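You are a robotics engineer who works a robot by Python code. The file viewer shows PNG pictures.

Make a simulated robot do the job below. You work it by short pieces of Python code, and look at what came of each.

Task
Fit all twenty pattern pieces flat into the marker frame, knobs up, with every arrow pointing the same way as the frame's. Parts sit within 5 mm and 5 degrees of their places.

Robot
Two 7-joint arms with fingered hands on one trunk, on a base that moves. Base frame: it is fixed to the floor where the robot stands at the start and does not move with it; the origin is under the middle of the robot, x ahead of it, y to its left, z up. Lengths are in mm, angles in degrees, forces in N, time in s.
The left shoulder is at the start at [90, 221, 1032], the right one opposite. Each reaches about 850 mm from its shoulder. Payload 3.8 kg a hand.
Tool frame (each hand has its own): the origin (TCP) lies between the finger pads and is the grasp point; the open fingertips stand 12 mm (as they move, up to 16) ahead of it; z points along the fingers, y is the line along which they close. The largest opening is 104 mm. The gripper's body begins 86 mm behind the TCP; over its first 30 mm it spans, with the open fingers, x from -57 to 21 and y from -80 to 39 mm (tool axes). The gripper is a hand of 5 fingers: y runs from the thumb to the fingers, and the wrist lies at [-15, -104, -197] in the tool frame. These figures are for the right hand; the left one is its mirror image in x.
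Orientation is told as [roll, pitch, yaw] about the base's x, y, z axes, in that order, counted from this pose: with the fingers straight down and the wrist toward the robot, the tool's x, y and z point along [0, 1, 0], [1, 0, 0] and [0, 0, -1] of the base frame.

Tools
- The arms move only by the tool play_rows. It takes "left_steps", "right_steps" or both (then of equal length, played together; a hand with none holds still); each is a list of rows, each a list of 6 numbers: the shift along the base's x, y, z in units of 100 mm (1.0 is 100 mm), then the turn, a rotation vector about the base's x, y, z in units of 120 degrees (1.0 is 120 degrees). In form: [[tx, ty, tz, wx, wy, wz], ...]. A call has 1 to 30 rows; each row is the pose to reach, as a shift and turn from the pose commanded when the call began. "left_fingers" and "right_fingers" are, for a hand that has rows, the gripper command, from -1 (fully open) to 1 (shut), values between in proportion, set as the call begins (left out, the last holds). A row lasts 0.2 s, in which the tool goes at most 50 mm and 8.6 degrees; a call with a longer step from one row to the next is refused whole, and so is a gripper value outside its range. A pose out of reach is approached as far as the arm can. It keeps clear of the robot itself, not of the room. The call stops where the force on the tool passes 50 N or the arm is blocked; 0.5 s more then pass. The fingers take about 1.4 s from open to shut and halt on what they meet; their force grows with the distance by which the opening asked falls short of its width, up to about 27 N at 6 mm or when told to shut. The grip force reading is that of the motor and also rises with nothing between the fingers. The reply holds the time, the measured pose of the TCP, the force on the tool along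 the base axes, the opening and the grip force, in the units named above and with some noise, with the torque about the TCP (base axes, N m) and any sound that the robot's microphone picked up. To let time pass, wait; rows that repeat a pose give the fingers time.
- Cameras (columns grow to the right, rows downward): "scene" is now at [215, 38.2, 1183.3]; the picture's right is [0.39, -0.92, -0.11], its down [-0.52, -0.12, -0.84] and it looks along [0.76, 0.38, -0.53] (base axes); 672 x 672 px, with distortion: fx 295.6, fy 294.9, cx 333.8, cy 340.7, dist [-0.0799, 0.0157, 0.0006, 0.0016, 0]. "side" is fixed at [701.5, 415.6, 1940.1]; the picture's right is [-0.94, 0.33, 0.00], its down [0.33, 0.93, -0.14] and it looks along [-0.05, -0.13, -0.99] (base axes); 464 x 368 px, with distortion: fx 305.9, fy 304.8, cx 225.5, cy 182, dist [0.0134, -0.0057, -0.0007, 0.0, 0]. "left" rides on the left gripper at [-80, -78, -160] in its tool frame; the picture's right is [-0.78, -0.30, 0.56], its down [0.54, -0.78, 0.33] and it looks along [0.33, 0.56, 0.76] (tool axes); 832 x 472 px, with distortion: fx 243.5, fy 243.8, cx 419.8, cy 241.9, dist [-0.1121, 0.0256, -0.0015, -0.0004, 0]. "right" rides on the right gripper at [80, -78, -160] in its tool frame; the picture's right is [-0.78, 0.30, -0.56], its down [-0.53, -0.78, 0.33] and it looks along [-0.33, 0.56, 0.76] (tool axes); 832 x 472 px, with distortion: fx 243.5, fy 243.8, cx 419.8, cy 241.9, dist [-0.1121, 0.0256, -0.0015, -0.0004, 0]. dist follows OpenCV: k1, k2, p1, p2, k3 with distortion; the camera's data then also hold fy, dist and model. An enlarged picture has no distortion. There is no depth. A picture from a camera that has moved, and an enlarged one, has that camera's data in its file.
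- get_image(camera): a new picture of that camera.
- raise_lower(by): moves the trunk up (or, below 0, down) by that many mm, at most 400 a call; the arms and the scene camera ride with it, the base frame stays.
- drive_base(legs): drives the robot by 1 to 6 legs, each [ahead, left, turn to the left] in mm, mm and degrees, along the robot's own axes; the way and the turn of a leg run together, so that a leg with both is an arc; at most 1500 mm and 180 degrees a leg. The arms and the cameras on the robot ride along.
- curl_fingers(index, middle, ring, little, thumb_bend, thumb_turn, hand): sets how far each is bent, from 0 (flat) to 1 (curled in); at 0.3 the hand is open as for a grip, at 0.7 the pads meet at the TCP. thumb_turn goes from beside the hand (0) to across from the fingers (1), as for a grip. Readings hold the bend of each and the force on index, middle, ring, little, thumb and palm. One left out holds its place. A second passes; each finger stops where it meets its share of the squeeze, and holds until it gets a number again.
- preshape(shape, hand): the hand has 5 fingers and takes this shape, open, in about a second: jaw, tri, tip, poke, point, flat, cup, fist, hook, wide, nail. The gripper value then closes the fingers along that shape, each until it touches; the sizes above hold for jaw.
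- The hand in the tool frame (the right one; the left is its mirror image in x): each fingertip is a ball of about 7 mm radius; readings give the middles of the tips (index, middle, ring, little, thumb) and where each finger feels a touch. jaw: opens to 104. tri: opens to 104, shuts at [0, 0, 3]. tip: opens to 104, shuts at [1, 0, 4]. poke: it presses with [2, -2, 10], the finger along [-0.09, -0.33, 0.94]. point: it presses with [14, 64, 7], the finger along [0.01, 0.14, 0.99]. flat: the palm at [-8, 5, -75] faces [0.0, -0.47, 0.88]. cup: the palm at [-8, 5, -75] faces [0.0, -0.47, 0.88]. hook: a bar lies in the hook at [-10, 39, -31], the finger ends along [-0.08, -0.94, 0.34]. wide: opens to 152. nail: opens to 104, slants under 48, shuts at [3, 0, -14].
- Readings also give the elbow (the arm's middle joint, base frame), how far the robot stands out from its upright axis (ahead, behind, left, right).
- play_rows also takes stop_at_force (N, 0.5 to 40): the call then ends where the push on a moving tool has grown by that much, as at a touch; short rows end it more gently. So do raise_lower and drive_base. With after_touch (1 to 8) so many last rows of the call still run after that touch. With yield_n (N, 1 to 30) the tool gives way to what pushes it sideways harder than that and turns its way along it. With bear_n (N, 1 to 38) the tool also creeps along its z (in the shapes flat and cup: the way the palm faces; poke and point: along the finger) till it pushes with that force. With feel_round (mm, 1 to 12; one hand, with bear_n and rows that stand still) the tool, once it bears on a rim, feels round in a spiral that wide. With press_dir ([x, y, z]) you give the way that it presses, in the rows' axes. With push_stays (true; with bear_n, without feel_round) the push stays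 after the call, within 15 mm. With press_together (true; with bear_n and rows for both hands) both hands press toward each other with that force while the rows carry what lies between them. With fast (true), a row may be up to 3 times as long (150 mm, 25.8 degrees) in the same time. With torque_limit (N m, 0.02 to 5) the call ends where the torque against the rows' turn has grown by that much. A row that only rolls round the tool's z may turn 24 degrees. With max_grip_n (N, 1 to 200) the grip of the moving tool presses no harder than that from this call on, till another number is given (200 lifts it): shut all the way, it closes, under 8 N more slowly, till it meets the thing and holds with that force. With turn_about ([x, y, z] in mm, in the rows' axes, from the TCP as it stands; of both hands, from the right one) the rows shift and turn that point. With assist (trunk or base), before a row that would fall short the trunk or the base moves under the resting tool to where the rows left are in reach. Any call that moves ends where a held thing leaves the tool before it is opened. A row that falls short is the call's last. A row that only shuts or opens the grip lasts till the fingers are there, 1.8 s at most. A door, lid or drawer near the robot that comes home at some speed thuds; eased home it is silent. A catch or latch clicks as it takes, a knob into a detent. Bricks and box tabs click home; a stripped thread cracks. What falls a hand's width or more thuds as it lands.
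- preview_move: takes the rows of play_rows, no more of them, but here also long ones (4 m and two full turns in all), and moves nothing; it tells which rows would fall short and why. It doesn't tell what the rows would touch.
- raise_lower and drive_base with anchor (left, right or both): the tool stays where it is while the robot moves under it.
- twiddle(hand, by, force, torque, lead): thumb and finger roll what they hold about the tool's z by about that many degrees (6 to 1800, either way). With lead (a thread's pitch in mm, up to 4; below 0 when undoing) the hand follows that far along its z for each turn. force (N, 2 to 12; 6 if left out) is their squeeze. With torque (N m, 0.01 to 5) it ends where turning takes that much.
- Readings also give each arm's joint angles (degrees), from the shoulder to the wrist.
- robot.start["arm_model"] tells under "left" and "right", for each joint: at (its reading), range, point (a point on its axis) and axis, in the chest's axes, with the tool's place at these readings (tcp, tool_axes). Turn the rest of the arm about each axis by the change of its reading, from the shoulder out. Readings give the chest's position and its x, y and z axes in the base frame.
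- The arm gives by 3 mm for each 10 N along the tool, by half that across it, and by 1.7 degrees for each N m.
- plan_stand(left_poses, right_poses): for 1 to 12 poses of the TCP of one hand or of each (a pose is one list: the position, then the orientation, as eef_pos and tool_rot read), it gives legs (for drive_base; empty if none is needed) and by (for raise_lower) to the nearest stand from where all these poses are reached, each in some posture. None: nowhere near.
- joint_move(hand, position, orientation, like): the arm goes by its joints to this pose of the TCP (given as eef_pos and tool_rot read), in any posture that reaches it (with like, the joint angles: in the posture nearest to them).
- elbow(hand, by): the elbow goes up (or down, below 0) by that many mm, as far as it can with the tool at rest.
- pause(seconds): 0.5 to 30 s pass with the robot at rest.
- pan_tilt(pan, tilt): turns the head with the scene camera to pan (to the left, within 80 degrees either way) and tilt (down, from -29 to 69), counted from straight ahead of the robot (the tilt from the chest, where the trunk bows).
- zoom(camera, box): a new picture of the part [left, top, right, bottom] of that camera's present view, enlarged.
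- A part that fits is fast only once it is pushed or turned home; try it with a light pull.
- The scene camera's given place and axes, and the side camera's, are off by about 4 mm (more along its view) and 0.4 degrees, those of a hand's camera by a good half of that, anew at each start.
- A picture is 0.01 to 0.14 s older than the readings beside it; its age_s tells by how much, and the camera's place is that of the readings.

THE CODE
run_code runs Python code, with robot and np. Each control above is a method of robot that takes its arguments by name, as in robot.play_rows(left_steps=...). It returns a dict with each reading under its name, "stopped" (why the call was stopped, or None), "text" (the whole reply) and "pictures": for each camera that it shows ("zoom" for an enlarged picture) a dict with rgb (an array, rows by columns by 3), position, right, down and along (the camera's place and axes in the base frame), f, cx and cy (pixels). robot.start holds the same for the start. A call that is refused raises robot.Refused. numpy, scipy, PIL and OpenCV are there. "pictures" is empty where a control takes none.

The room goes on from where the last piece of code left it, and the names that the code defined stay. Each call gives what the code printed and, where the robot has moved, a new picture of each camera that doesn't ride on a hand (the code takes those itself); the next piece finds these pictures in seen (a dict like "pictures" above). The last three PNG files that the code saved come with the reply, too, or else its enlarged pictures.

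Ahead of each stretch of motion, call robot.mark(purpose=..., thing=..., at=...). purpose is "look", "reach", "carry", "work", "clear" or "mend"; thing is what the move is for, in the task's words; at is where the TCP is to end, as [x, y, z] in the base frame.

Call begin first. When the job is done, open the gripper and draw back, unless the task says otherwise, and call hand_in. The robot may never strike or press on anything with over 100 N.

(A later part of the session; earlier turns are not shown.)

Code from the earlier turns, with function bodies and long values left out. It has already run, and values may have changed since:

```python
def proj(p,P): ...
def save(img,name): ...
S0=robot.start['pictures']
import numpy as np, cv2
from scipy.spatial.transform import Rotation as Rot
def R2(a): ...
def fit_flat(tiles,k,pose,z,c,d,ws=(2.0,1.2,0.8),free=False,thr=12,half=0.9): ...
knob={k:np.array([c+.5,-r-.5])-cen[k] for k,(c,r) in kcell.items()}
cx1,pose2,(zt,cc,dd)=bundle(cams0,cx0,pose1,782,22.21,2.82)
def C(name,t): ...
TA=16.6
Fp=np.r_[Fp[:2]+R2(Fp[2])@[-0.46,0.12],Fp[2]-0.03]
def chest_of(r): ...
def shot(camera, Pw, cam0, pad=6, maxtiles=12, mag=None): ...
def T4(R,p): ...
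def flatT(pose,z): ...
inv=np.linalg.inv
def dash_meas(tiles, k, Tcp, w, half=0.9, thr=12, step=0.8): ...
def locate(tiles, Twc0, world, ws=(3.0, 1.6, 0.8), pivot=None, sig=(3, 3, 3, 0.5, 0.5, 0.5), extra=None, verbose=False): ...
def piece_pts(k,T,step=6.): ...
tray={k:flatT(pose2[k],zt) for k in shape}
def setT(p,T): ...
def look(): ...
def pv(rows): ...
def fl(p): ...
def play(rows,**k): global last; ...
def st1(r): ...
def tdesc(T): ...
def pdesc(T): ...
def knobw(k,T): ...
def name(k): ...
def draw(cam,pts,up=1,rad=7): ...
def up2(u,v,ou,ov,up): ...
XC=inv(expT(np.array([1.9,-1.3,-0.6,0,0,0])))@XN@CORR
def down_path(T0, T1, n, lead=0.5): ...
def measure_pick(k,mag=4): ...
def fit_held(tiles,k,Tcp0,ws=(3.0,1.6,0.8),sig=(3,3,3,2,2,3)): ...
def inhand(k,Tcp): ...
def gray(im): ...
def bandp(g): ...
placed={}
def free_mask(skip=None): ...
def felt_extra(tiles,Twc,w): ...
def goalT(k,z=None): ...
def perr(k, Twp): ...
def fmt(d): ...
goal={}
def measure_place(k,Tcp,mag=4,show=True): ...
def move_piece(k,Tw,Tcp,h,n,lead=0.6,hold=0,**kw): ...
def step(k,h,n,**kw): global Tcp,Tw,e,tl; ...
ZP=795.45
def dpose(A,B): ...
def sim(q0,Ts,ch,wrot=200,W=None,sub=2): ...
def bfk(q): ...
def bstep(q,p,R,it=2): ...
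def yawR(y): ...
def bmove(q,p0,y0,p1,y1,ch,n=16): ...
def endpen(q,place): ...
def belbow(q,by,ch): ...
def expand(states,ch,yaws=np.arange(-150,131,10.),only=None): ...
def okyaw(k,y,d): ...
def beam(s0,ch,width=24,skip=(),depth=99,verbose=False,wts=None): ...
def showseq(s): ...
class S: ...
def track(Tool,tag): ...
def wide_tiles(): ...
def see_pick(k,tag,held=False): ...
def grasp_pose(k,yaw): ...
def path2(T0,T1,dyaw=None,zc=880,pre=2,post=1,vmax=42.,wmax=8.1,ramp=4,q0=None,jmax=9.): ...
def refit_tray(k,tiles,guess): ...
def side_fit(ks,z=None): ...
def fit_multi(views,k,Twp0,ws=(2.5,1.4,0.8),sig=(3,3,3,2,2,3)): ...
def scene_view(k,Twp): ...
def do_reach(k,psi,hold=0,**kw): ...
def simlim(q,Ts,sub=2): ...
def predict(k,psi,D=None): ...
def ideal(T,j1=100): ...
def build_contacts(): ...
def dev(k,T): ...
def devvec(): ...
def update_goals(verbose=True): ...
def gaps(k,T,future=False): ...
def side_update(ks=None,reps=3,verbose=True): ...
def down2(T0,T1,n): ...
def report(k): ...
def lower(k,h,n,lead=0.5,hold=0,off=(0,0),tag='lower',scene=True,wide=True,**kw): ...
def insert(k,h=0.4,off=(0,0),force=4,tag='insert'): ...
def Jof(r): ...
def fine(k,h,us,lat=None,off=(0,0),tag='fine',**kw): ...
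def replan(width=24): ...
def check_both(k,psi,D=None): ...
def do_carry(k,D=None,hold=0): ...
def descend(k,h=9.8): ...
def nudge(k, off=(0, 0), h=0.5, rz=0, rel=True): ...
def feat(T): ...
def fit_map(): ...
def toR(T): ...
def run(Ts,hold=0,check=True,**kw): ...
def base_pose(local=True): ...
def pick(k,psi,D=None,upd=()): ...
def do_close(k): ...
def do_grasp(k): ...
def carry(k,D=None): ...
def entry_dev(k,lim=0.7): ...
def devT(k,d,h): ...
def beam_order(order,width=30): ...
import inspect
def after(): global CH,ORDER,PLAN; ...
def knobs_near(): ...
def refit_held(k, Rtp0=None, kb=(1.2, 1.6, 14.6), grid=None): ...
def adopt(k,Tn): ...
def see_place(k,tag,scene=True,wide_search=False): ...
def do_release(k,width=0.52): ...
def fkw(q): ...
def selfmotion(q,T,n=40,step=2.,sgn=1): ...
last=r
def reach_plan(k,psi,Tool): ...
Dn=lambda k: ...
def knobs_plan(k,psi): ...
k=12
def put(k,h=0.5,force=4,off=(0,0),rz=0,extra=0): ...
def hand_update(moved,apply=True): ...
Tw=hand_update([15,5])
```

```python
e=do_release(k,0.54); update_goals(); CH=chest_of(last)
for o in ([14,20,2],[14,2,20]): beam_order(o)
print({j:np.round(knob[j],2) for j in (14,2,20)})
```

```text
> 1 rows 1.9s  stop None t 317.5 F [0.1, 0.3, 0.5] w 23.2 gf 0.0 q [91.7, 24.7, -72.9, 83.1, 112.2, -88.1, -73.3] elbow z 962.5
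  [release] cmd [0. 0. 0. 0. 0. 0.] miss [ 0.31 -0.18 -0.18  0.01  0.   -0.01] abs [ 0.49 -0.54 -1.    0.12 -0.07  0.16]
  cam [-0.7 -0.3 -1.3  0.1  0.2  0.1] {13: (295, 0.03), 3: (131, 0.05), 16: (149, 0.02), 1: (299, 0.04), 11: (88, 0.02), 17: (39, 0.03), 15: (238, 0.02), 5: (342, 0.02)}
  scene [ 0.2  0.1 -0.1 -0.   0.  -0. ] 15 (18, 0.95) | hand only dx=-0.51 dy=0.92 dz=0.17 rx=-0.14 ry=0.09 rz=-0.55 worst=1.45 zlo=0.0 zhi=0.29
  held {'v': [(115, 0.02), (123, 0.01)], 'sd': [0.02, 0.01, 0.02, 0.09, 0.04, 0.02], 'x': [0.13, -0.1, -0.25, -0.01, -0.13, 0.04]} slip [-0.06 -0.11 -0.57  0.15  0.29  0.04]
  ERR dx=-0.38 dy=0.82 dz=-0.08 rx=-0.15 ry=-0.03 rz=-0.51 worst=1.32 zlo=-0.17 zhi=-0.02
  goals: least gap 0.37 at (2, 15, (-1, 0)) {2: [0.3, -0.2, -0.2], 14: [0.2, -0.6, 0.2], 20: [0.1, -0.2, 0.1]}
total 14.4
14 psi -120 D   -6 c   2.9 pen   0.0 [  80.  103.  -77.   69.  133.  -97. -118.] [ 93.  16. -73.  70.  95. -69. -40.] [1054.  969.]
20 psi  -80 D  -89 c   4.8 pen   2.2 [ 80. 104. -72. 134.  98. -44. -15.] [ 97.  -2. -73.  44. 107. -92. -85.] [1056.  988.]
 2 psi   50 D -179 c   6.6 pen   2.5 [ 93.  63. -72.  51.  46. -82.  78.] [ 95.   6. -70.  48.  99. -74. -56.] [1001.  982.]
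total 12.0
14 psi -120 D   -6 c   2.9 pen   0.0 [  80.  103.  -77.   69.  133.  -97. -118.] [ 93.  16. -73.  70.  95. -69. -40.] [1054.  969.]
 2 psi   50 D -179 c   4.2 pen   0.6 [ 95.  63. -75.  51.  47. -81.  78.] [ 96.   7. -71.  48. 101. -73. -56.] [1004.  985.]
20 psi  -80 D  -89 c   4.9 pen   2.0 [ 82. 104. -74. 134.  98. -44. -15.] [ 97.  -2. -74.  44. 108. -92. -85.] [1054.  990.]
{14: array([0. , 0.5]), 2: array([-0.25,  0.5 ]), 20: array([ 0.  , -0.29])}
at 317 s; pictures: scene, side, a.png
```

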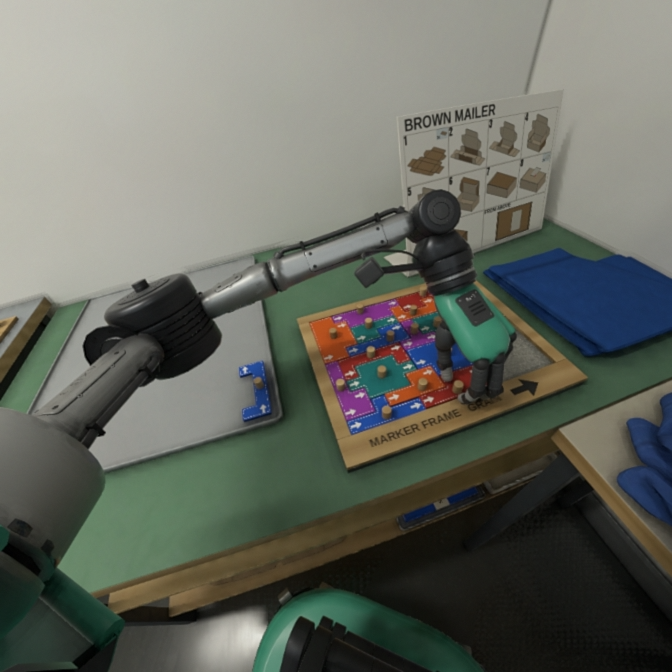

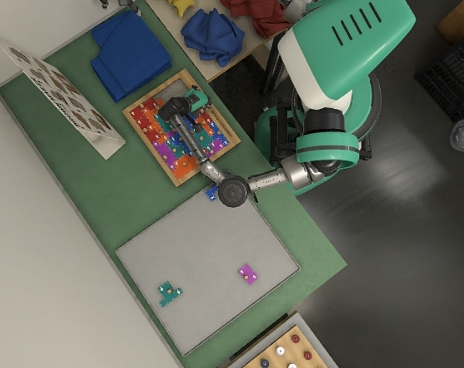

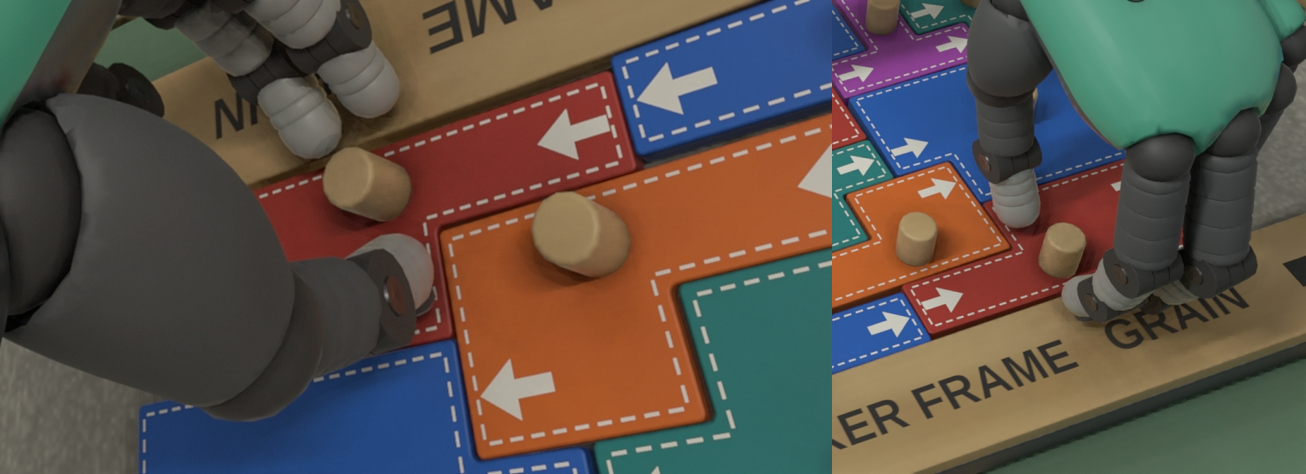

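```python
import cv2
ims=[]
for j in (14,2,20):
    cam=C('side',S0['side']); t=C('side',shot('side',piece_pts(j,tray[j]),cam,pad=9,maxtiles=1)[0])
    im=np.ascontiguousarray(t['rgb'].copy())
    for z in (0,15):
        q=proj(t,knobw(j,tray[j])+np.array([0,0,z]))[0]; cv2.circle(im,(int(round(q[0])),int(round(q[1]))),2,(255,255,0),-1)
    for q in proj(t,piece_pts(j,tray[j])): cv2.circle(im,(int(round(q[0])),int(round(q[1]))),1,(0,255,0),-1)
    ims.append(cv2.resize(im,(464,374)))
save(np.hstack(ims),'b.png')
for psi in (-130,-120,-100,-80,-60): predict(14,psi); knobs_plan(14,psi)
```

```text
14 -130 rows 22 25 pick [  78.  100.  -74.   66.  129. -103. -126.] place [ 94.  13. -73.  64. 102. -73. -52.] minmargin [72. 36. 73. 33. 32.  5. 46.] err 0.0 elbow 967 976 976
  place: {} pick: {}
14 -120 rows 22 25 pick [  79.  103.  -77.   68.  133.  -98. -118.] place [ 93.  16. -73.  71.  96. -68. -39.] minmargin [73. 39. 70. 32. 30. 11. 54.] err 0.0 elbow 967 971 971
  place: {} pick: {}
14 -100 rows 22 24 pick [  83.  110.  -82.   76.  139.  -85. -104.] place [ 90.  20. -72.  82.  79. -64. -11.] minmargin [75. 32. 65. 24. 25. 24. 68.] err 0.0 elbow 967 959 959
  place: {} pick: {}
14 -80 rows 23 25 pick [ 86. 118. -86.  85. 139. -71. -87.] place [ 85.  20. -67.  90.  59. -69.  16.] minmargin [75. 25. 61. 16. 25. 24. 85.] err 0.0 elbow 967 937 937
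  place: {} pick: {}
14 -60 rows 23 28 pick [ 88. 125. -88.  94. 135. -57. -68.] place [ 79.  15. -62.  93.  40. -80.  37.] minmargin [75. 17. 59.  9. 29. 24. 99.] err 0.0 elbow 967 908 908
  place: {} pick: {}
at 317 s; pictures: b.png
```

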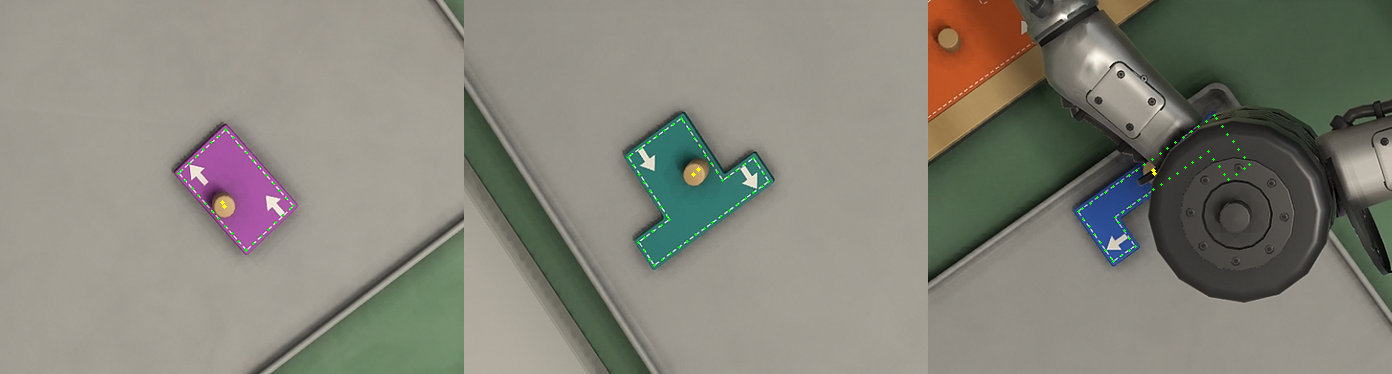

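```python
GZ=14.4; k=14; pick(14,-115,upd=[12,5,15,1,13,11,17]); e=carry(k); knobs_near()
```

```text
> 22 rows 4.9s  stop None t 322.4 F [-0.7, -0.3, 0.0] w 24.2 gf 0.2 q [82.2, 106.0, -75.1, 71.6, 133.1, -97.9, -111.0] elbow z 1058.0
Traceback (most recent call last):
  File "code157", line 1, in <module>
    GZ=14.4; k=14; pick(14,-115,upd=[12,5,15,1,13,11,17]); e=carry(k); knobs_near()
                   ~~~~^^^^^^^^^^^^^^^^^^^^^^^^^^^^^^^^^^
  File "code88", line 5, in pick
    do_reach(k,psi,left_fingers=0.5)
    ~~~~~~~~^^^^^^^^^^^^^^^^^^^^^^^^
  File "code64", line 8, in do_reach
    run(Ts,hold=hold,**kw); see_pick(k,'reach')
                            ~~~~~~~~^^^^^^^^^^^
AssertionError: (array([0., 0., 0., 0., 0., 0.]), {})
at 322 s; pictures: scene, side, 1219_zoom.png
```

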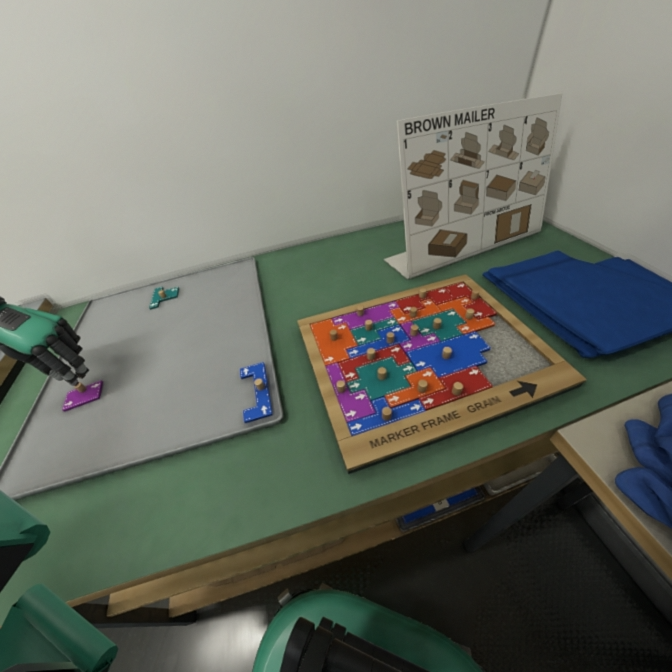

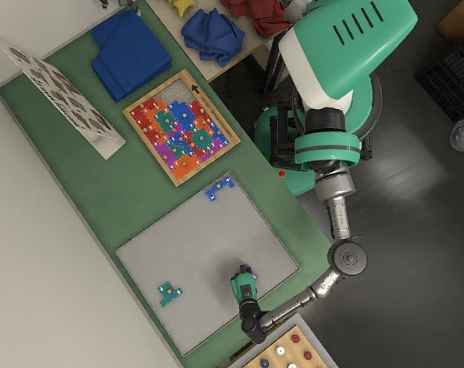

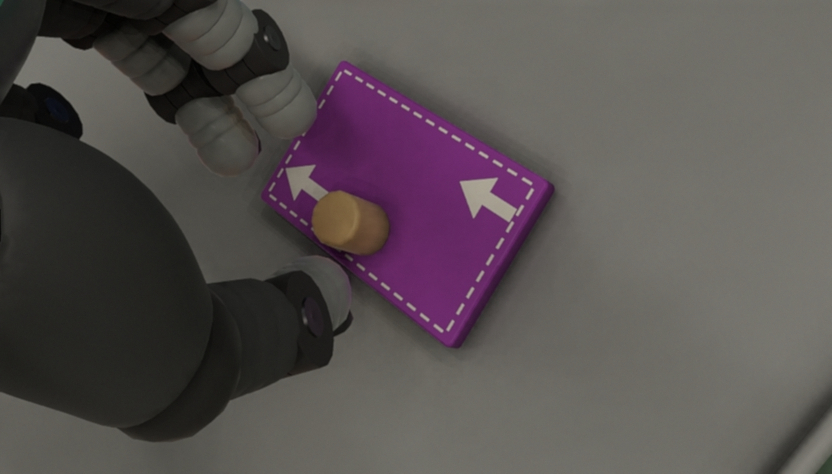

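```python
full,Tt,_=look(); Tc=Tt@XC
tl=shot('left',piece_pts(k,tray[k]),setT(full,Tc),maxtiles=2,mag=4)
im=np.ascontiguousarray(tl[0]['rgb'].copy())
for q in proj(setT(tl[0],Tc),piece_pts(k,tray[k])): cv2.circle(im,(int(round(q[0])),int(round(q[1]))),2,(0,255,0),-1)
save(im,'b.png')
for w in (6,4,3,1.6):
    o=dash_meas(tl,k,inv(Tc)@tray[k],w); print(w,None if o is None else len(o[0]))
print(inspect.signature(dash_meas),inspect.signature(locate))
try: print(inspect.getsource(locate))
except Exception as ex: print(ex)
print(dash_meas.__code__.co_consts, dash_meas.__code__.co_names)
T_=side_update([12,5,15,1,13,11,17,6,19],reps=3); update_goals(); save(im,'b.png')
```

```text
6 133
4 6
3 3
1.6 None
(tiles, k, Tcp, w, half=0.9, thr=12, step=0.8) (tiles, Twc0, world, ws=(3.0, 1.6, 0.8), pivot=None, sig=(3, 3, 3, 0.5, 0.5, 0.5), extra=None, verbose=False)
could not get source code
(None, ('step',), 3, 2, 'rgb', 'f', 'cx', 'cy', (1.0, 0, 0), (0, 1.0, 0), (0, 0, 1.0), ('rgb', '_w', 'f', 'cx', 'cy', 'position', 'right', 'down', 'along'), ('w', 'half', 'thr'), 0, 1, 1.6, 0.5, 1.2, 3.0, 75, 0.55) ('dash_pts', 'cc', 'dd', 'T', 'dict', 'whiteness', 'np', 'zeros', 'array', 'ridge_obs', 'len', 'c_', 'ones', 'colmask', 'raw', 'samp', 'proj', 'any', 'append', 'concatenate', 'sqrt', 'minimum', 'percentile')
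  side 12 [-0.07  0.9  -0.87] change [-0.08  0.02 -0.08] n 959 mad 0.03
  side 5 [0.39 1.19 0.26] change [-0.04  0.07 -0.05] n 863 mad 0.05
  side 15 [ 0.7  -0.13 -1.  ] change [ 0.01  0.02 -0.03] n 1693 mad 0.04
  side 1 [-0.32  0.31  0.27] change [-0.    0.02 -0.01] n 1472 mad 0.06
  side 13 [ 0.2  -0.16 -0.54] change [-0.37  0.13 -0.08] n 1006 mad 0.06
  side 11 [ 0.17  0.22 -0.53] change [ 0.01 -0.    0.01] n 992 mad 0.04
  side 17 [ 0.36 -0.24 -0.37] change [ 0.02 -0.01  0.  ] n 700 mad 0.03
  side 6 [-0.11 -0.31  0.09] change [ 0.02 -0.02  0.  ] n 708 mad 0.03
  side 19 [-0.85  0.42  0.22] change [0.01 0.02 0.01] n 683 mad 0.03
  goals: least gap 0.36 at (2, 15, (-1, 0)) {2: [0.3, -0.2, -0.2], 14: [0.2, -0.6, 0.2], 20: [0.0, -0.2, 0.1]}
at 322 s; pictures: b.png
```

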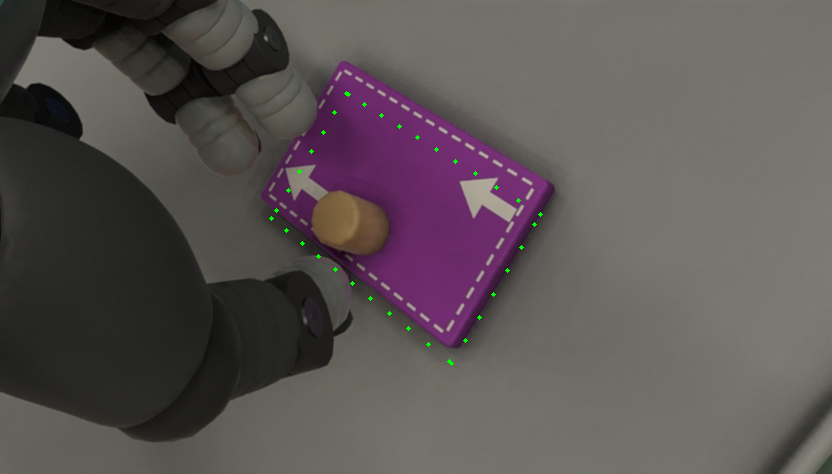

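```python
def see_pick(k,tag,held=False):
    full,Tt,_=look(); Tc=Tt@XC
    tl=shot('left',piece_pts(k,tray[k]),setT(full,Tc),maxtiles=2,mag=4)
    near={j:tray[j] for j in tray if np.linalg.norm(tray[j][:2,3]-tray[k][:2,3])<200 and not (held and j==k)}
    if held:
        Tcp,inf=fit_held(tl,k,inv(S.Tool@XC)@tray[k],ws=(3.5,3,1.6,.8)); S.Tcp=Tcp; print('  held',inf,inhand(k,Tcp)); save(tl[0]['rgb'],'a.png'); return
    Tw,x,info=locate(tl,S.aim@XC,near,pivot=S.aim[:3,3],sig=(3,3,3,.3,.3,.3),ws=(6,4,3,1.6,.8))
    assert k in info and info[k][0]>35 and info[k][1]<0.1 and np.abs(x[:3]).max()<6,(x,info)
    print('  vs reading',dpose(Tw@inv(XC),Tt).round(1))
    track(Tw@inv(XC),tag); print('  knob in tool',(inv(S.Tool)@np.r_[knobw(k,tray[k]),1])[:3].round(2),x.round(1),info[k])
see_pick(k,'reach')
```

```text
vs reading [ 2.9  5.5 -1.6 -0.  -0.1  0.2]
  [reach] cmd [ 53.4  644.61  20.02   1.34  -1.24  53.26] miss [ 0.29 -0.35 -0.03  0.02 -0.04 -0.17] abs [ 1.3  -0.61 -0.5   0.06  0.06  0.12]
  knob in tool [ 0.25  1.51 41.97] [ 0.3 -0.3 -0.   0.  -0.  -0.2] (138, 0.01)
at 322 s; pictures: 1232_zoom.png
```

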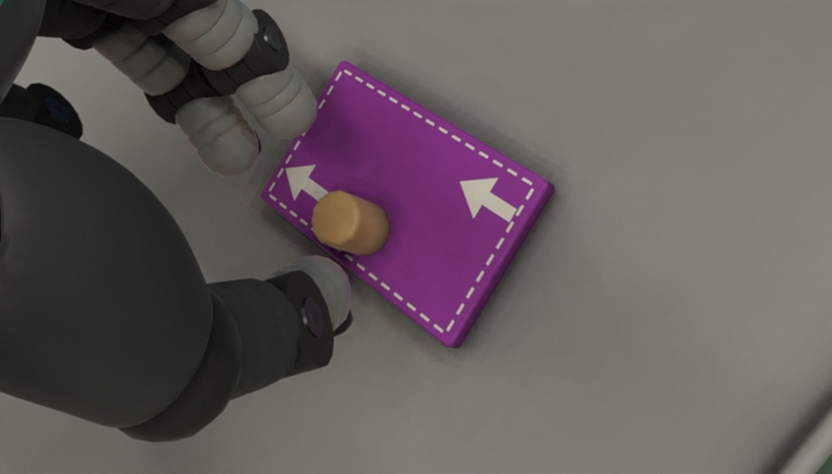

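```python
do_grasp(k)
ff=last['left_finger forces']; assert ff[4]>1.5 and min(ff[:2])>0.4,ff
S.Tool=base_pose(local=False)
g_=goal[14].copy(); goal[14][:2]+=R2(Fp[2])@np.array([2.5,-2.5])
e=do_carry(k); goal[14]=g_; knobs_near()
```

```text
> 3 rows 0.9s  stop None t 323.3 F [-0.3, -0.7, -0.1] w 24.2 gf 0.1 q [81.2, 105.0, -78.8, 70.9, 134.4, -94.4, -113.9] elbow z 1055.9
  vs reading [ 1.   3.9  0.3 -0.  -0.   0.1]
  [down] cmd [ -0.13   0.16 -27.62  -0.05   0.06   0.  ] miss [ 1.14  0.32  0.1   0.01 -0.03 -0.12] abs [ 2.28 -0.1  -0.36  0.09  0.01  0.11]
  knob in tool [-0.48  2.29 14.5 ] [ 1.1  0.3  0.1  0.  -0.  -0.1] (94, 0.01)
> 1 rows 1.5s  stop None t 324.8 F [-0.1, 0.3, -0.1] w 3.8 gf 5.1 q [81.2, 105.0, -78.8, 71.0, 134.4, -94.4, -113.9] elbow z 1055.9
   [3.0, 2.1, 0.0, 0.1, 4.4, 0.0]
  held {'n': 96, 'mad': 0.003, 'sd': [0.06, 0.04, 0.12, 0.2, 0.12, 0.04], 'x': [-0.1, -0.16, 0.38, 0.47, 0.0, -2.34]} knob base in tool [-0.6   2.24 14.12] tilt [-0.38  0.23]
> 25 rows 5.4s  stop None t 330.2 F [-0.5, -0.1, -1.3] w 4.5 gf 3.5 q [95.8, 17.1, -71.9, 73.9, 93.3, -68.5, -28.6] elbow z 983.0
  [carry] cmd [  17.43 -742.1    37.28   -0.17    0.43   -3.27] miss [ 0.36  0.8   0.72  0.2   0.21 -0.24] abs [1.51 0.52 0.3  0.3  0.23 0.05]
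  cam [-1.  -0.2 -0.4  0.   0.1  0.1] {19: (51, 0.06), 4: (55, 0.04), 6: (189, 0.03), 11: (58, 0.02), 17: (186, 0.03), 15: (333, 0.02), 5: (104, 0.01), 12: (274, 0.02), 'felt': (6, 0.48)}
  scene [ 0.  -0.1  0.9 -0.  -0.  -0. ] 18 (27, 0.73) | hand only dx=-1.18 dy=0.93 dz=31.75 rx=0.64 ry=1.54 rz=-3.27 worst=3.15 zlo=30.49 zhi=32.77
  held {'v': [(96, 0.01), (108, 0.03)], 'sd': [0.03, 0.01, 0.04, 0.08, 0.04, 0.03], 'x': [0.21, 0.02, -0.29, 0.22, -0.16, -0.02]} slip [-0.24  0.41 -0.26  1.05  1.11 -3.05]
  ERR dx=-0.97 dy=0.94 dz=31.46 rx=0.86 ry=1.38 rz=-3.29 worst=2.95 zlo=30.16 zhi=32.42
  gaps {15: 0.65} future {2: -0.78, 20: -2.55} | knob base in tool [-0.36  1.84 14.38] tilt [-0.81  1.7 ] [2.7, 1.8, 0.0, 0.0, 3.3, 0.1] 4.5
at 330 s; pictures: scene, side, a.png
```

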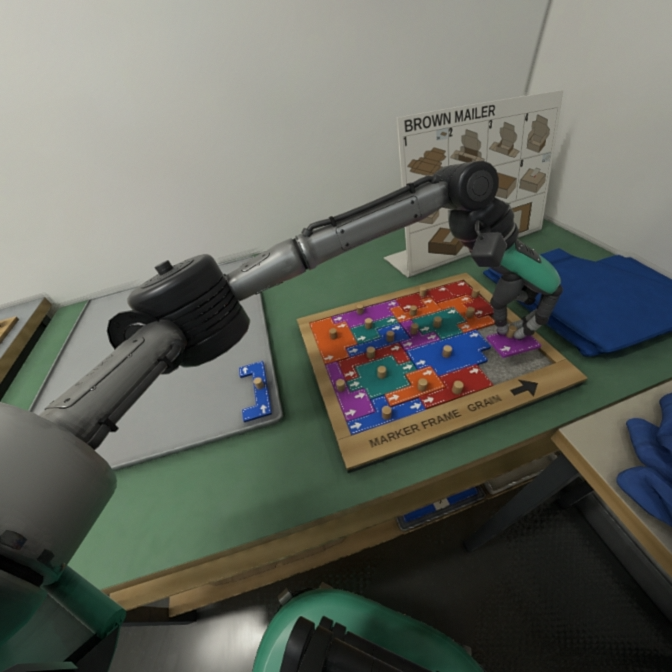

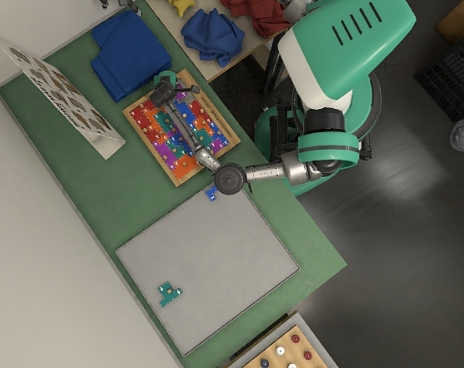

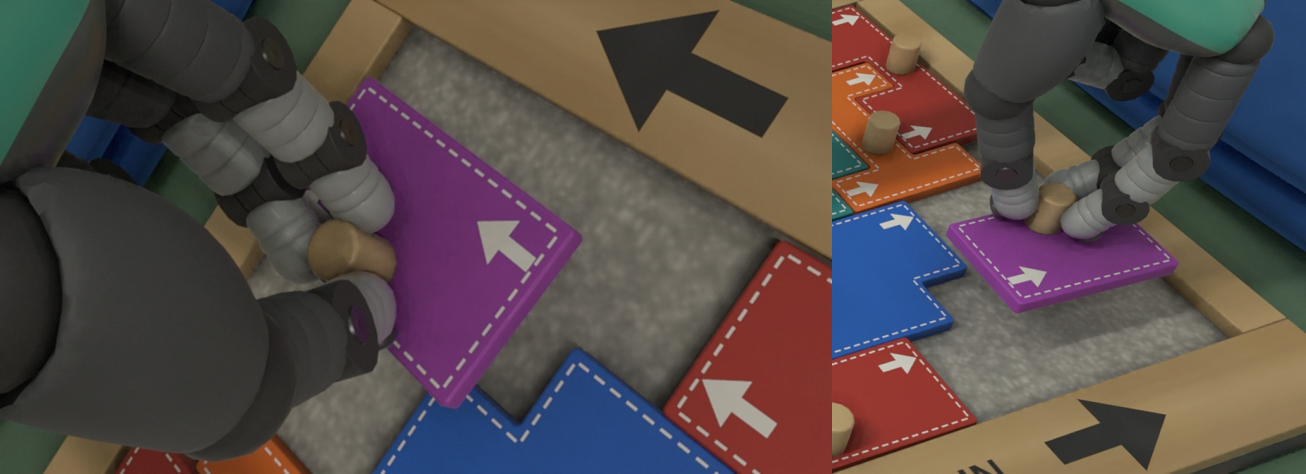

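```python
B0=base_pose(); S.Tool=B0; Tpt=inv(XC@S.Tcp)
en=np.array([2.6,-2.8,0.]); g=np.array([-2.0,1.2,0.])
Te=devT(k,en,1.0)@Tpt; d=dpose(Te,B0)
Ts=[T4(Rot.from_rotvec(np.radians(d[3:])*b).as_matrix()@B0[:3,:3],B0[:3,3]+d[:3]*[b,b,u]) for u,b in zip([0.1,0.26,0.42,0.58,0.73,0.87,0.96],[0.2,0.5,0.8,1,1,1,1])]
Ts+=[devT(k,en+(g-en)*b,hh)@Tpt for b,hh in ((0.25,1.0),(0.6,0.8),(0.88,0.7),(1,0.7))]
run(Ts,check=False,stop_at_force=4); e=see_place(k,'insert',wide_search=True); report(k)
Tw=hand_update([15,5]); print(dev(14,Tw@S.Tcp).round(2)); update_goals()
```

```text
> 11 rows 2.4s  stop None t 332.6 F [-0.3, 0.5, -0.7] w 4.4 gf 3.6 q [92.9, 20.0, -73.8, 77.2, 91.7, -63.0, -26.4] elbow z 967.9
  [insert] cmd [  2.39   5.39 -30.4   -1.45   0.62   2.96] miss [-1.07 -0.33 -1.    0.04 -0.2  -0.08] abs [ 0.23 -0.3  -1.11  0.23 -0.1   0.1 ]
  cam [-1.9 -0.6 -0.9  0.  -0.1  0.1] {19: (22, 0.05), 6: (72, 0.08), 11: (46, 0.1), 17: (121, 0.08), 15: (222, 0.38), 5: (73, 0.09), 12: (286, 0.05)}
  scene [-0.2 -0.  -0.1  0.   0.  -0. ] 17 None | hand only dx=-2.06 dy=0.66 dz=0.0 rx=0.12 ry=-0.45 rz=-0.84 worst=2.55 zlo=-0.33 zhi=0.29
  held {'v': [(95, 0.03), (108, 0.06)], 'sd': [0.03, 0.01, 0.05, 0.09, 0.07, 0.04], 'x': [-0.05, -0.03, 0.23, -0.03, -0.01, 0.03]} slip [ 0.01 -0.09  0.53 -0.11 -0.44 -0.54]
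  ERR dx=-2.11 dy=0.63 dz=0.23 rx=0.09 ry=-0.46 rz=-0.81 worst=2.59 zlo=-0.09 zhi=0.51
  gaps {15: -1.12} future {2: 0.92, 20: -1.17} | knob base in tool [-0.45  1.9  13.84] tilt [-0.9   1.25] [2.9, 2.1, 0.0, 0.0, 3.3, 0.0] 4.4
  cam [ 0.07  0.1   0.33 -0.05  0.21 -0.01] {19: (20, 0.05), 6: (66, 0.04), 11: (46, 0.02), 17: (118, 0.03), 12: (276, 0.02)}
  hand 15 [-0.9   0.36 -0.69] change [-1.61  0.49  0.31] [(320, 0.02)] [0.01, 0.01, 0.02, 0.02, 0.02, 0.01]
  hand 5 [-0.59  1.17  0.41] change [-0.99 -0.02  0.15] [(72, 0.0)] [0.02, 0.02, 0.02, 0.02, 0.02, 0.05]
[-2.18  0.07 -0.63]
  goals: least gap 0.83 at (12, 20, (1, 0)) {2: [-0.2, -0.1, 0.1], 14: [-0.2, -0.1, 0.1]}
at 333 s; pictures: scene, side, a.png
```

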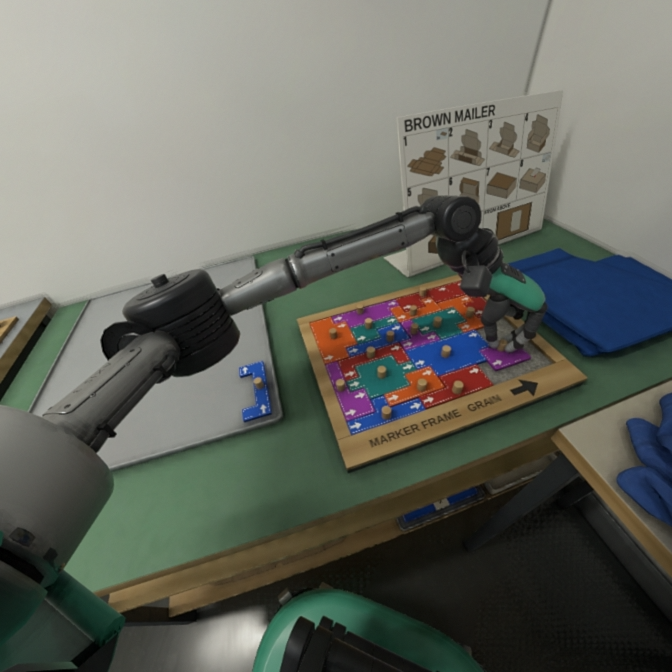

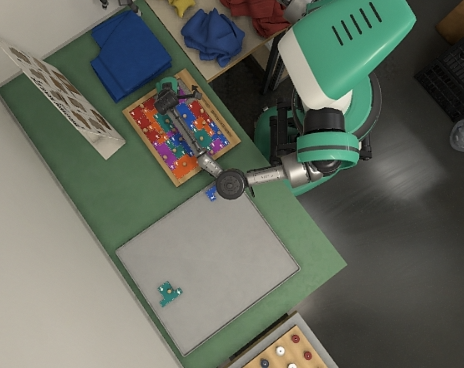

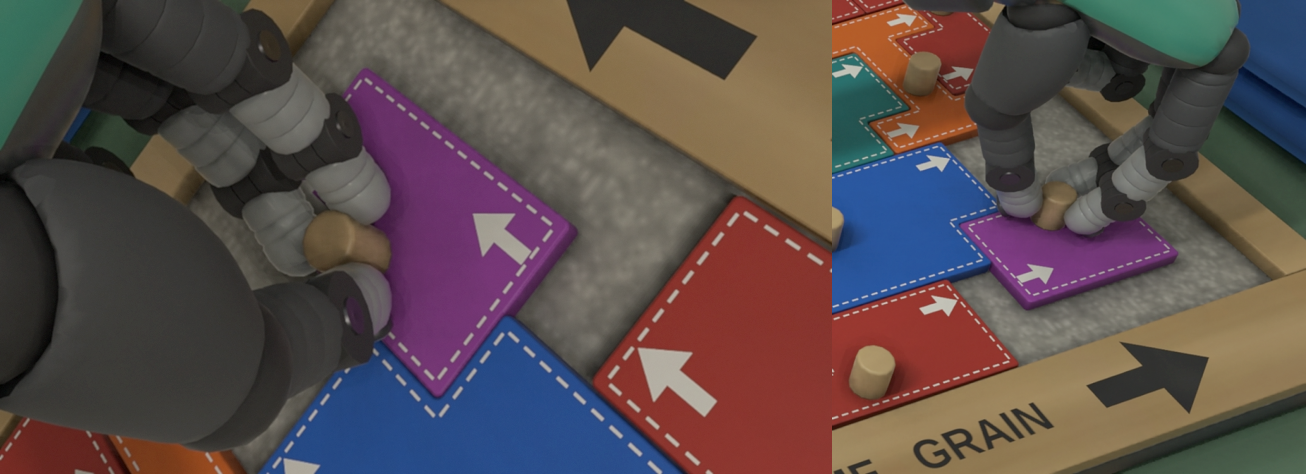

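```python
e=see_place(k,'insert'); S.trk.pop(-2); e=nudge(k,off=(-0.1,0.0),h=0.5)
```

```text
[insert] cmd [  2.39   5.39 -30.4   -1.45   0.62   2.96] miss [-1.   -0.23 -0.66 -0.02  0.01 -0.09] abs [ 0.31 -0.2  -0.78  0.17  0.1   0.09]
  cam [-1.8 -0.4 -0.6 -0.   0.1  0. ] {19: (19, 0.04), 6: (64, 0.04), 11: (46, 0.02), 17: (117, 0.02), 15: (317, 0.02), 5: (72, 0.0), 12: (275, 0.02)}
  scene [ 0.1  0.  -0.  -0.  -0.   0. ] 17 None | hand only dx=-1.81 dy=0.22 dz=0.35 rx=-0.12 ry=-0.46 rz=-0.78 worst=2.27 zlo=0.06 zhi=0.68
  held {'v': [(95, 0.01), (108, 0.04)], 'sd': [0.03, 0.01, 0.05, 0.09, 0.05, 0.03], 'x': [0.1, 0.0, -0.09, 0.15, -0.08, 0.01]} slip [ 0.16  0.02 -0.32  0.15 -0.08 -0.03]
  ERR dx=-1.71 dy=0.22 dz=0.25 rx=0.03 ry=-0.53 rz=-0.77 worst=2.16 zlo=-0.07 zhi=0.57
> 3 rows 0.7s  stop None t 333.3 F [-0.1, 0.0, 0.3] w 4.4 gf 3.1 q [93.2, 19.5, -74.0, 76.5, 91.4, -63.3, -25.5] elbow z 970.7
  [nudge] cmd [ 0.26 -1.72  0.26  0.5   0.18  0.77] miss [ 0.76  0.42  0.05  0.07 -0.19 -0.11] abs [ 1.07  0.22 -0.73  0.24 -0.09 -0.01]
  cam [-0.2 -0.6 -0.8 -0.  -0.1 -0.1] {19: (19, 0.06), 6: (69, 0.07), 11: (45, 0.06), 17: (118, 0.06), 15: (321, 0.1), 5: (68, 0.03), 12: (265, 0.04)}
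  scene [-0.1  0.1  0.1  0.  -0.  -0. ] 17 None | hand only dx=-0.58 dy=0.86 dz=0.6 rx=-0.03 ry=0.67 rz=0.45 worst=1.12 zlo=0.21 zhi=1.0
  held {'v': [(94, 0.02), (107, 0.05)], 'sd': [0.03, 0.01, 0.05, 0.09, 0.05, 0.03], 'x': [-0.07, -0.02, 0.17, -0.04, 0.03, 0.03]} slip [-0.36 -0.06  0.23 -0.28  0.68  0.58]
  ERR dx=-0.65 dy=0.84 dz=0.77 rx=-0.07 ry=0.69 rz=0.47 worst=1.12 zlo=0.35 zhi=1.21
  gaps {15: 0.16} future {2: 0.04, 20: 0.53} | knob base in tool [-0.57  1.73 13.94] tilt [-0.53  1.74] [2.8, 1.9, 0.1, 0.0, 3.3, 0.0] 4.4
at 333 s; pictures: scene, side, a.png
```

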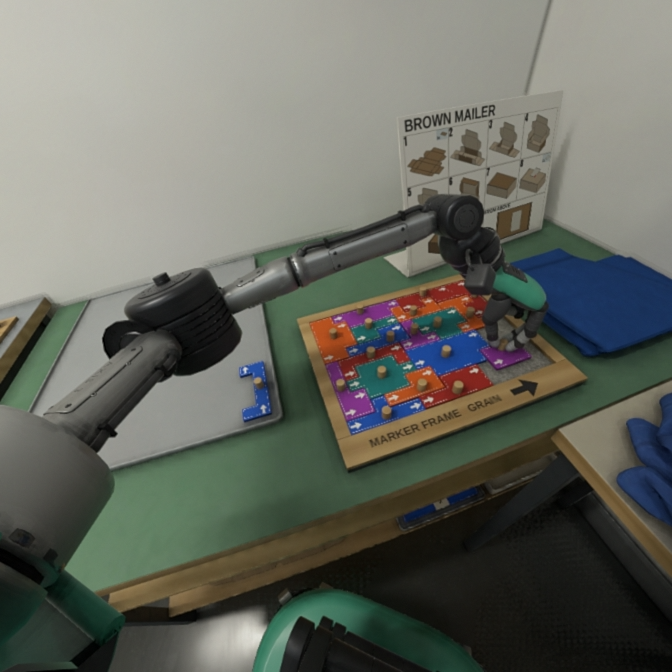

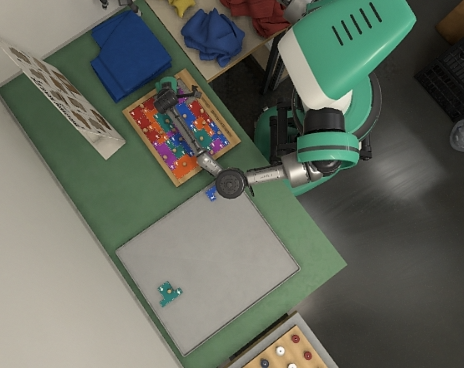

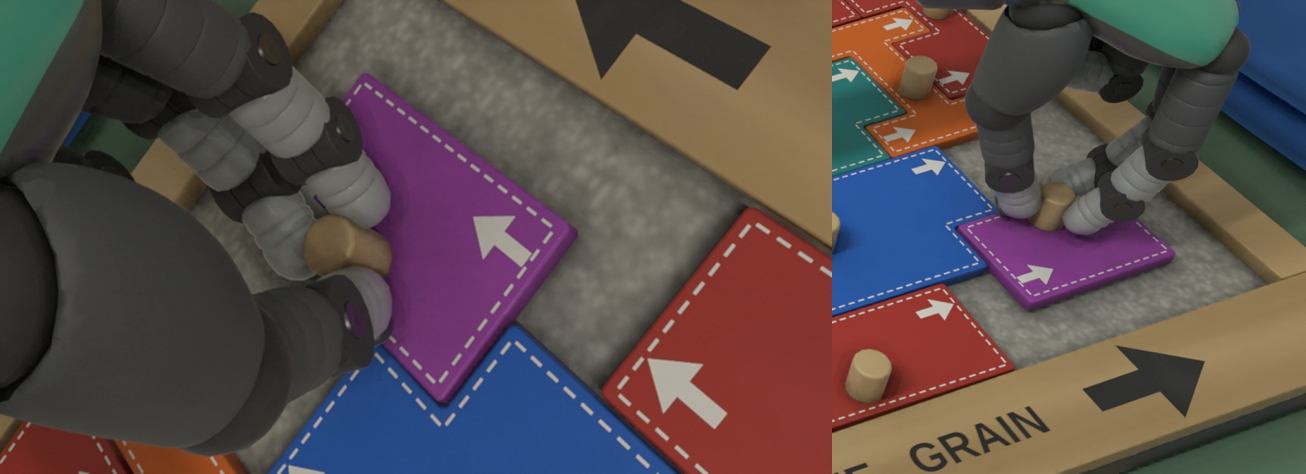

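```python
e=nudge(k,off=(-0.1,-0.05),h=0.35); Tw=hand_update([15]); print(dev(14,Tw@S.Tcp).round(2))
```

```text
> 3 rows 0.7s  stop None t 334.0 F [0.4, -0.2, 0.7] w 4.4 gf 3.3 q [92.9, 19.9, -73.9, 77.3, 91.1, -62.6, -26.0] elbow z 967.6
  [nudge] cmd [-0.74 -0.63 -0.44 -0.64 -0.27 -0.47] miss [ 0.1   0.26 -0.07  0.02 -0.05  0.2 ] abs [ 1.17  0.48 -0.8   0.26 -0.13  0.19]
  cam [-0.9  0.9 -1.2  0.   0.1  0.2] {19: (22, 0.06), 6: (66, 0.08), 11: (45, 0.06), 17: (114, 0.07), 15: (318, 0.1), 5: (66, 0.03), 12: (263, 0.04)}
  scene [ 0.1 -0.  -0.1 -0.   0.   0. ] 17 None | hand only dx=-0.25 dy=0.21 dz=0.12 rx=0.24 ry=-0.08 rz=-0.07 worst=0.29 zlo=-0.07 zhi=0.21
  held {'v': [(95, 0.02), (107, 0.04)], 'sd': [0.03, 0.01, 0.05, 0.09, 0.05, 0.03], 'x': [-0.06, -0.01, 0.15, -0.04, 0.01, 0.05]} slip [ 0.    0.05 -0.01  0.15 -0.08 -0.22]
  ERR dx=-0.31 dy=0.19 dz=0.27 rx=0.2 ry=-0.07 rz=-0.02 worst=0.32 zlo=0.11 zhi=0.35
  gaps {15: 0.71} future {2: 0.97, 20: 0.78} | knob base in tool [-0.52  1.71 13.95] tilt [-0.7   1.74] [2.7, 1.9, 0.0, 0.0, 3.4, 0.1] 4.4
  cam [ 0.12  0.04  0.15 -0.05  0.11  0.03] {19: (20, 0.04), 6: (66, 0.04), 11: (43, 0.02), 17: (113, 0.02), 5: (67, 0.01), 12: (264, 0.01)}
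  hand 15 [-0.9   0.57 -0.48] change [0.01 0.21 0.21] [(314, 0.02)] [0.01, 0.01, 0.02, 0.02, 0.02, 0.01]
[-0.48  0.17  0.12]
at 334 s; pictures: scene, side, a.png
```

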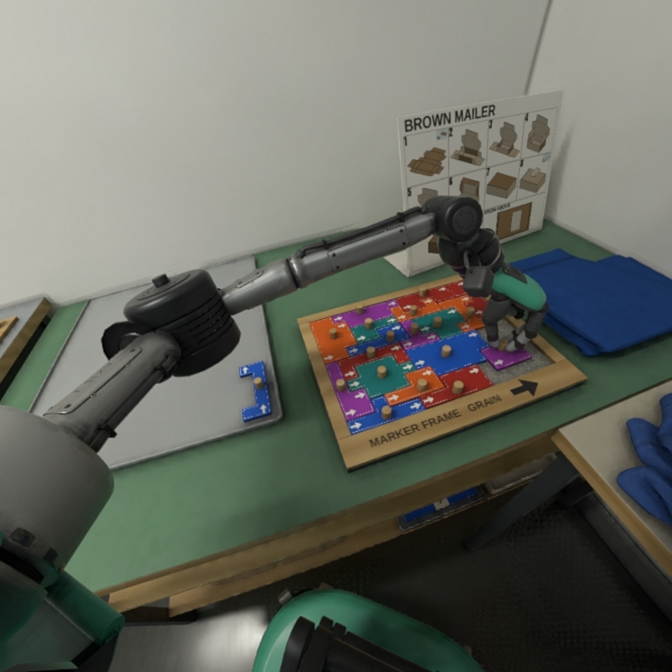

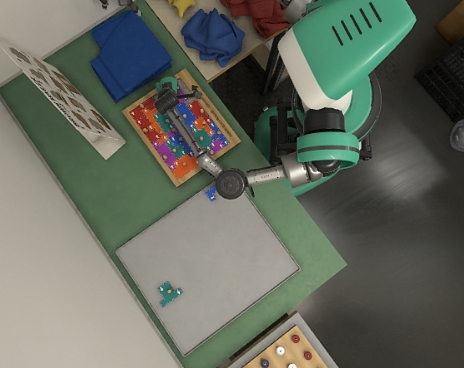

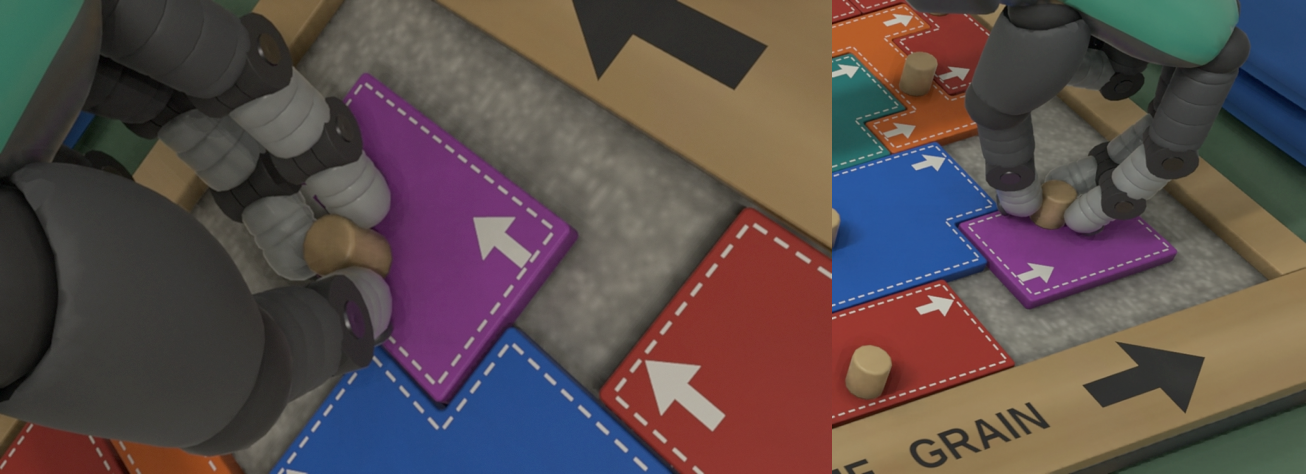

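```python
ORDER=[2,20]; e=do_release(k,0.54); after()
for psi in (20,35,50,65): predict(2,psi,Dn(2)); knobs_plan(2,psi)
for psi in (-190,-170): predict(2,psi,Dn(2)+360)
```

```text
> 1 rows 1.6s  stop None t 335.6 F [0.0, -0.6, -0.2] w 21.1 gf 0.1 q [92.8, 19.8, -73.9, 77.3, 91.2, -62.6, -26.0] elbow z 967.6
  [release] cmd [0. 0. 0. 0. 0. 0.] miss [-0.1  -0.1  -0.   -0.09 -0.08 -0.18] abs [ 1.07  0.39 -0.8   0.17 -0.21  0.01]
  cam [-0.8  0.9 -1.1 -0.1  0.   0.1] {6: (52, 0.03), 11: (43, 0.02), 17: (113, 0.02), 15: (268, 0.02), 5: (67, 0.01), 12: (267, 0.02)}
  scene [ 0. -0.  0. -0. -0.  0.] 18 (3, 0.85) | hand only dx=-0.42 dy=0.13 dz=0.04 rx=-0.06 ry=0.01 rz=-0.11 worst=0.49 zlo=0.03 zhi=0.08
  held {'v': [(89, 0.02), (103, 0.04)], 'sd': [0.03, 0.01, 0.05, 0.09, 0.05, 0.03], 'x': [0.06, -0.0, -0.03, 0.12, -0.03, 0.02]} slip [-0.14  0.05 -0.26 -0.19  0.16  0.11]
  ERR dx=-0.37 dy=0.13 dz=0.01 rx=0.06 ry=-0.02 rz=-0.09 worst=0.42 zlo=-0.04 zhi=0.03
  goals: least gap 0.71 at (12, 20, (1, 0)) {2: [-0.2, -0.1, 0.0], 20: [-0.2, 0.1, -0.1]}
total 8.8
 2 psi   50 D -179 c   3.8 pen   0.3 [ 96.  63. -77.  52.  48. -81.  79.] [ 97.   6. -73.  47. 102. -73. -56.] [1006.  987.]
20 psi  -80 D  -89 c   5.0 pen   2.2 [ 84. 103. -75. 135.  97. -45. -14.] [ 98.  -3. -75.  43. 110. -92. -86.] [1050.  992.]
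2 20 rows 25 31 pick [ 91.  74. -74.  64.  57. -65.  53.] place [104. -16. -74.   8. 110. -96. -99.] minmargin [62.  6. 73.  4. 54. 16. 73.] err 103.3 elbow 970 991 991
  place: {6: [-4.0, -47.0], 14: [-36.0, 35.0]} pick: {}
2 35 rows 26 31 pick [ 93.  69. -74.  60.  51. -74.  68.] place [100.  -5. -71.  25. 105. -85. -79.] minmargin [66. 18. 73. 23. 58. 27. 93.] err 0.0 elbow 970 1004 1005
  place: {6: [8.0, -47.0], 14: [-43.0, 24.0]} pick: {}
2 50 rows 28 30 pick [ 95.  63. -75.  52.  47. -82.  79.] place [ 96.   7. -71.  48. 100. -74. -56.] minmargin [68. 30. 72. 32. 63. 26. 93.] err 0.0 elbow 970 984 984
  place: {6: [21.0, -43.0], 14: [-48.0, 12.0]} pick: {}
2 65 rows 31 30 pick [ 97.  54. -76.  38.  44. -88.  87.] place [ 95.  13. -73.  61.  92. -65. -34.] minmargin [65. 36. 71. 31. 71. 18. 85.] err 0.0 elbow 970 976 976
  place: {6: [32.0, -36.0], 14: [-49.0, -1.0]} pick: {}
2 -190 rows 72 102 pick [ 144.   59. -147.   27.  139.  -90. -172.] place [ 141.  -20. -147.   67.  115.  -56.  100.] minmargin [13.  3.  0.  0.  0.  0.  0.] err 254.0 elbow 970 1027 1159
2 -170 rows 99 82 pick [ 114.   40. -145.    2.  164. -115. -172.] place [ 101.  -10.  -84.   52.   46. -103.  105.] minmargin [31. 13.  0.  0.  0.  0.  0.] err 250.3 elbow 970 1003 1003
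at 336 s; pictures: scene, side, a.png
```

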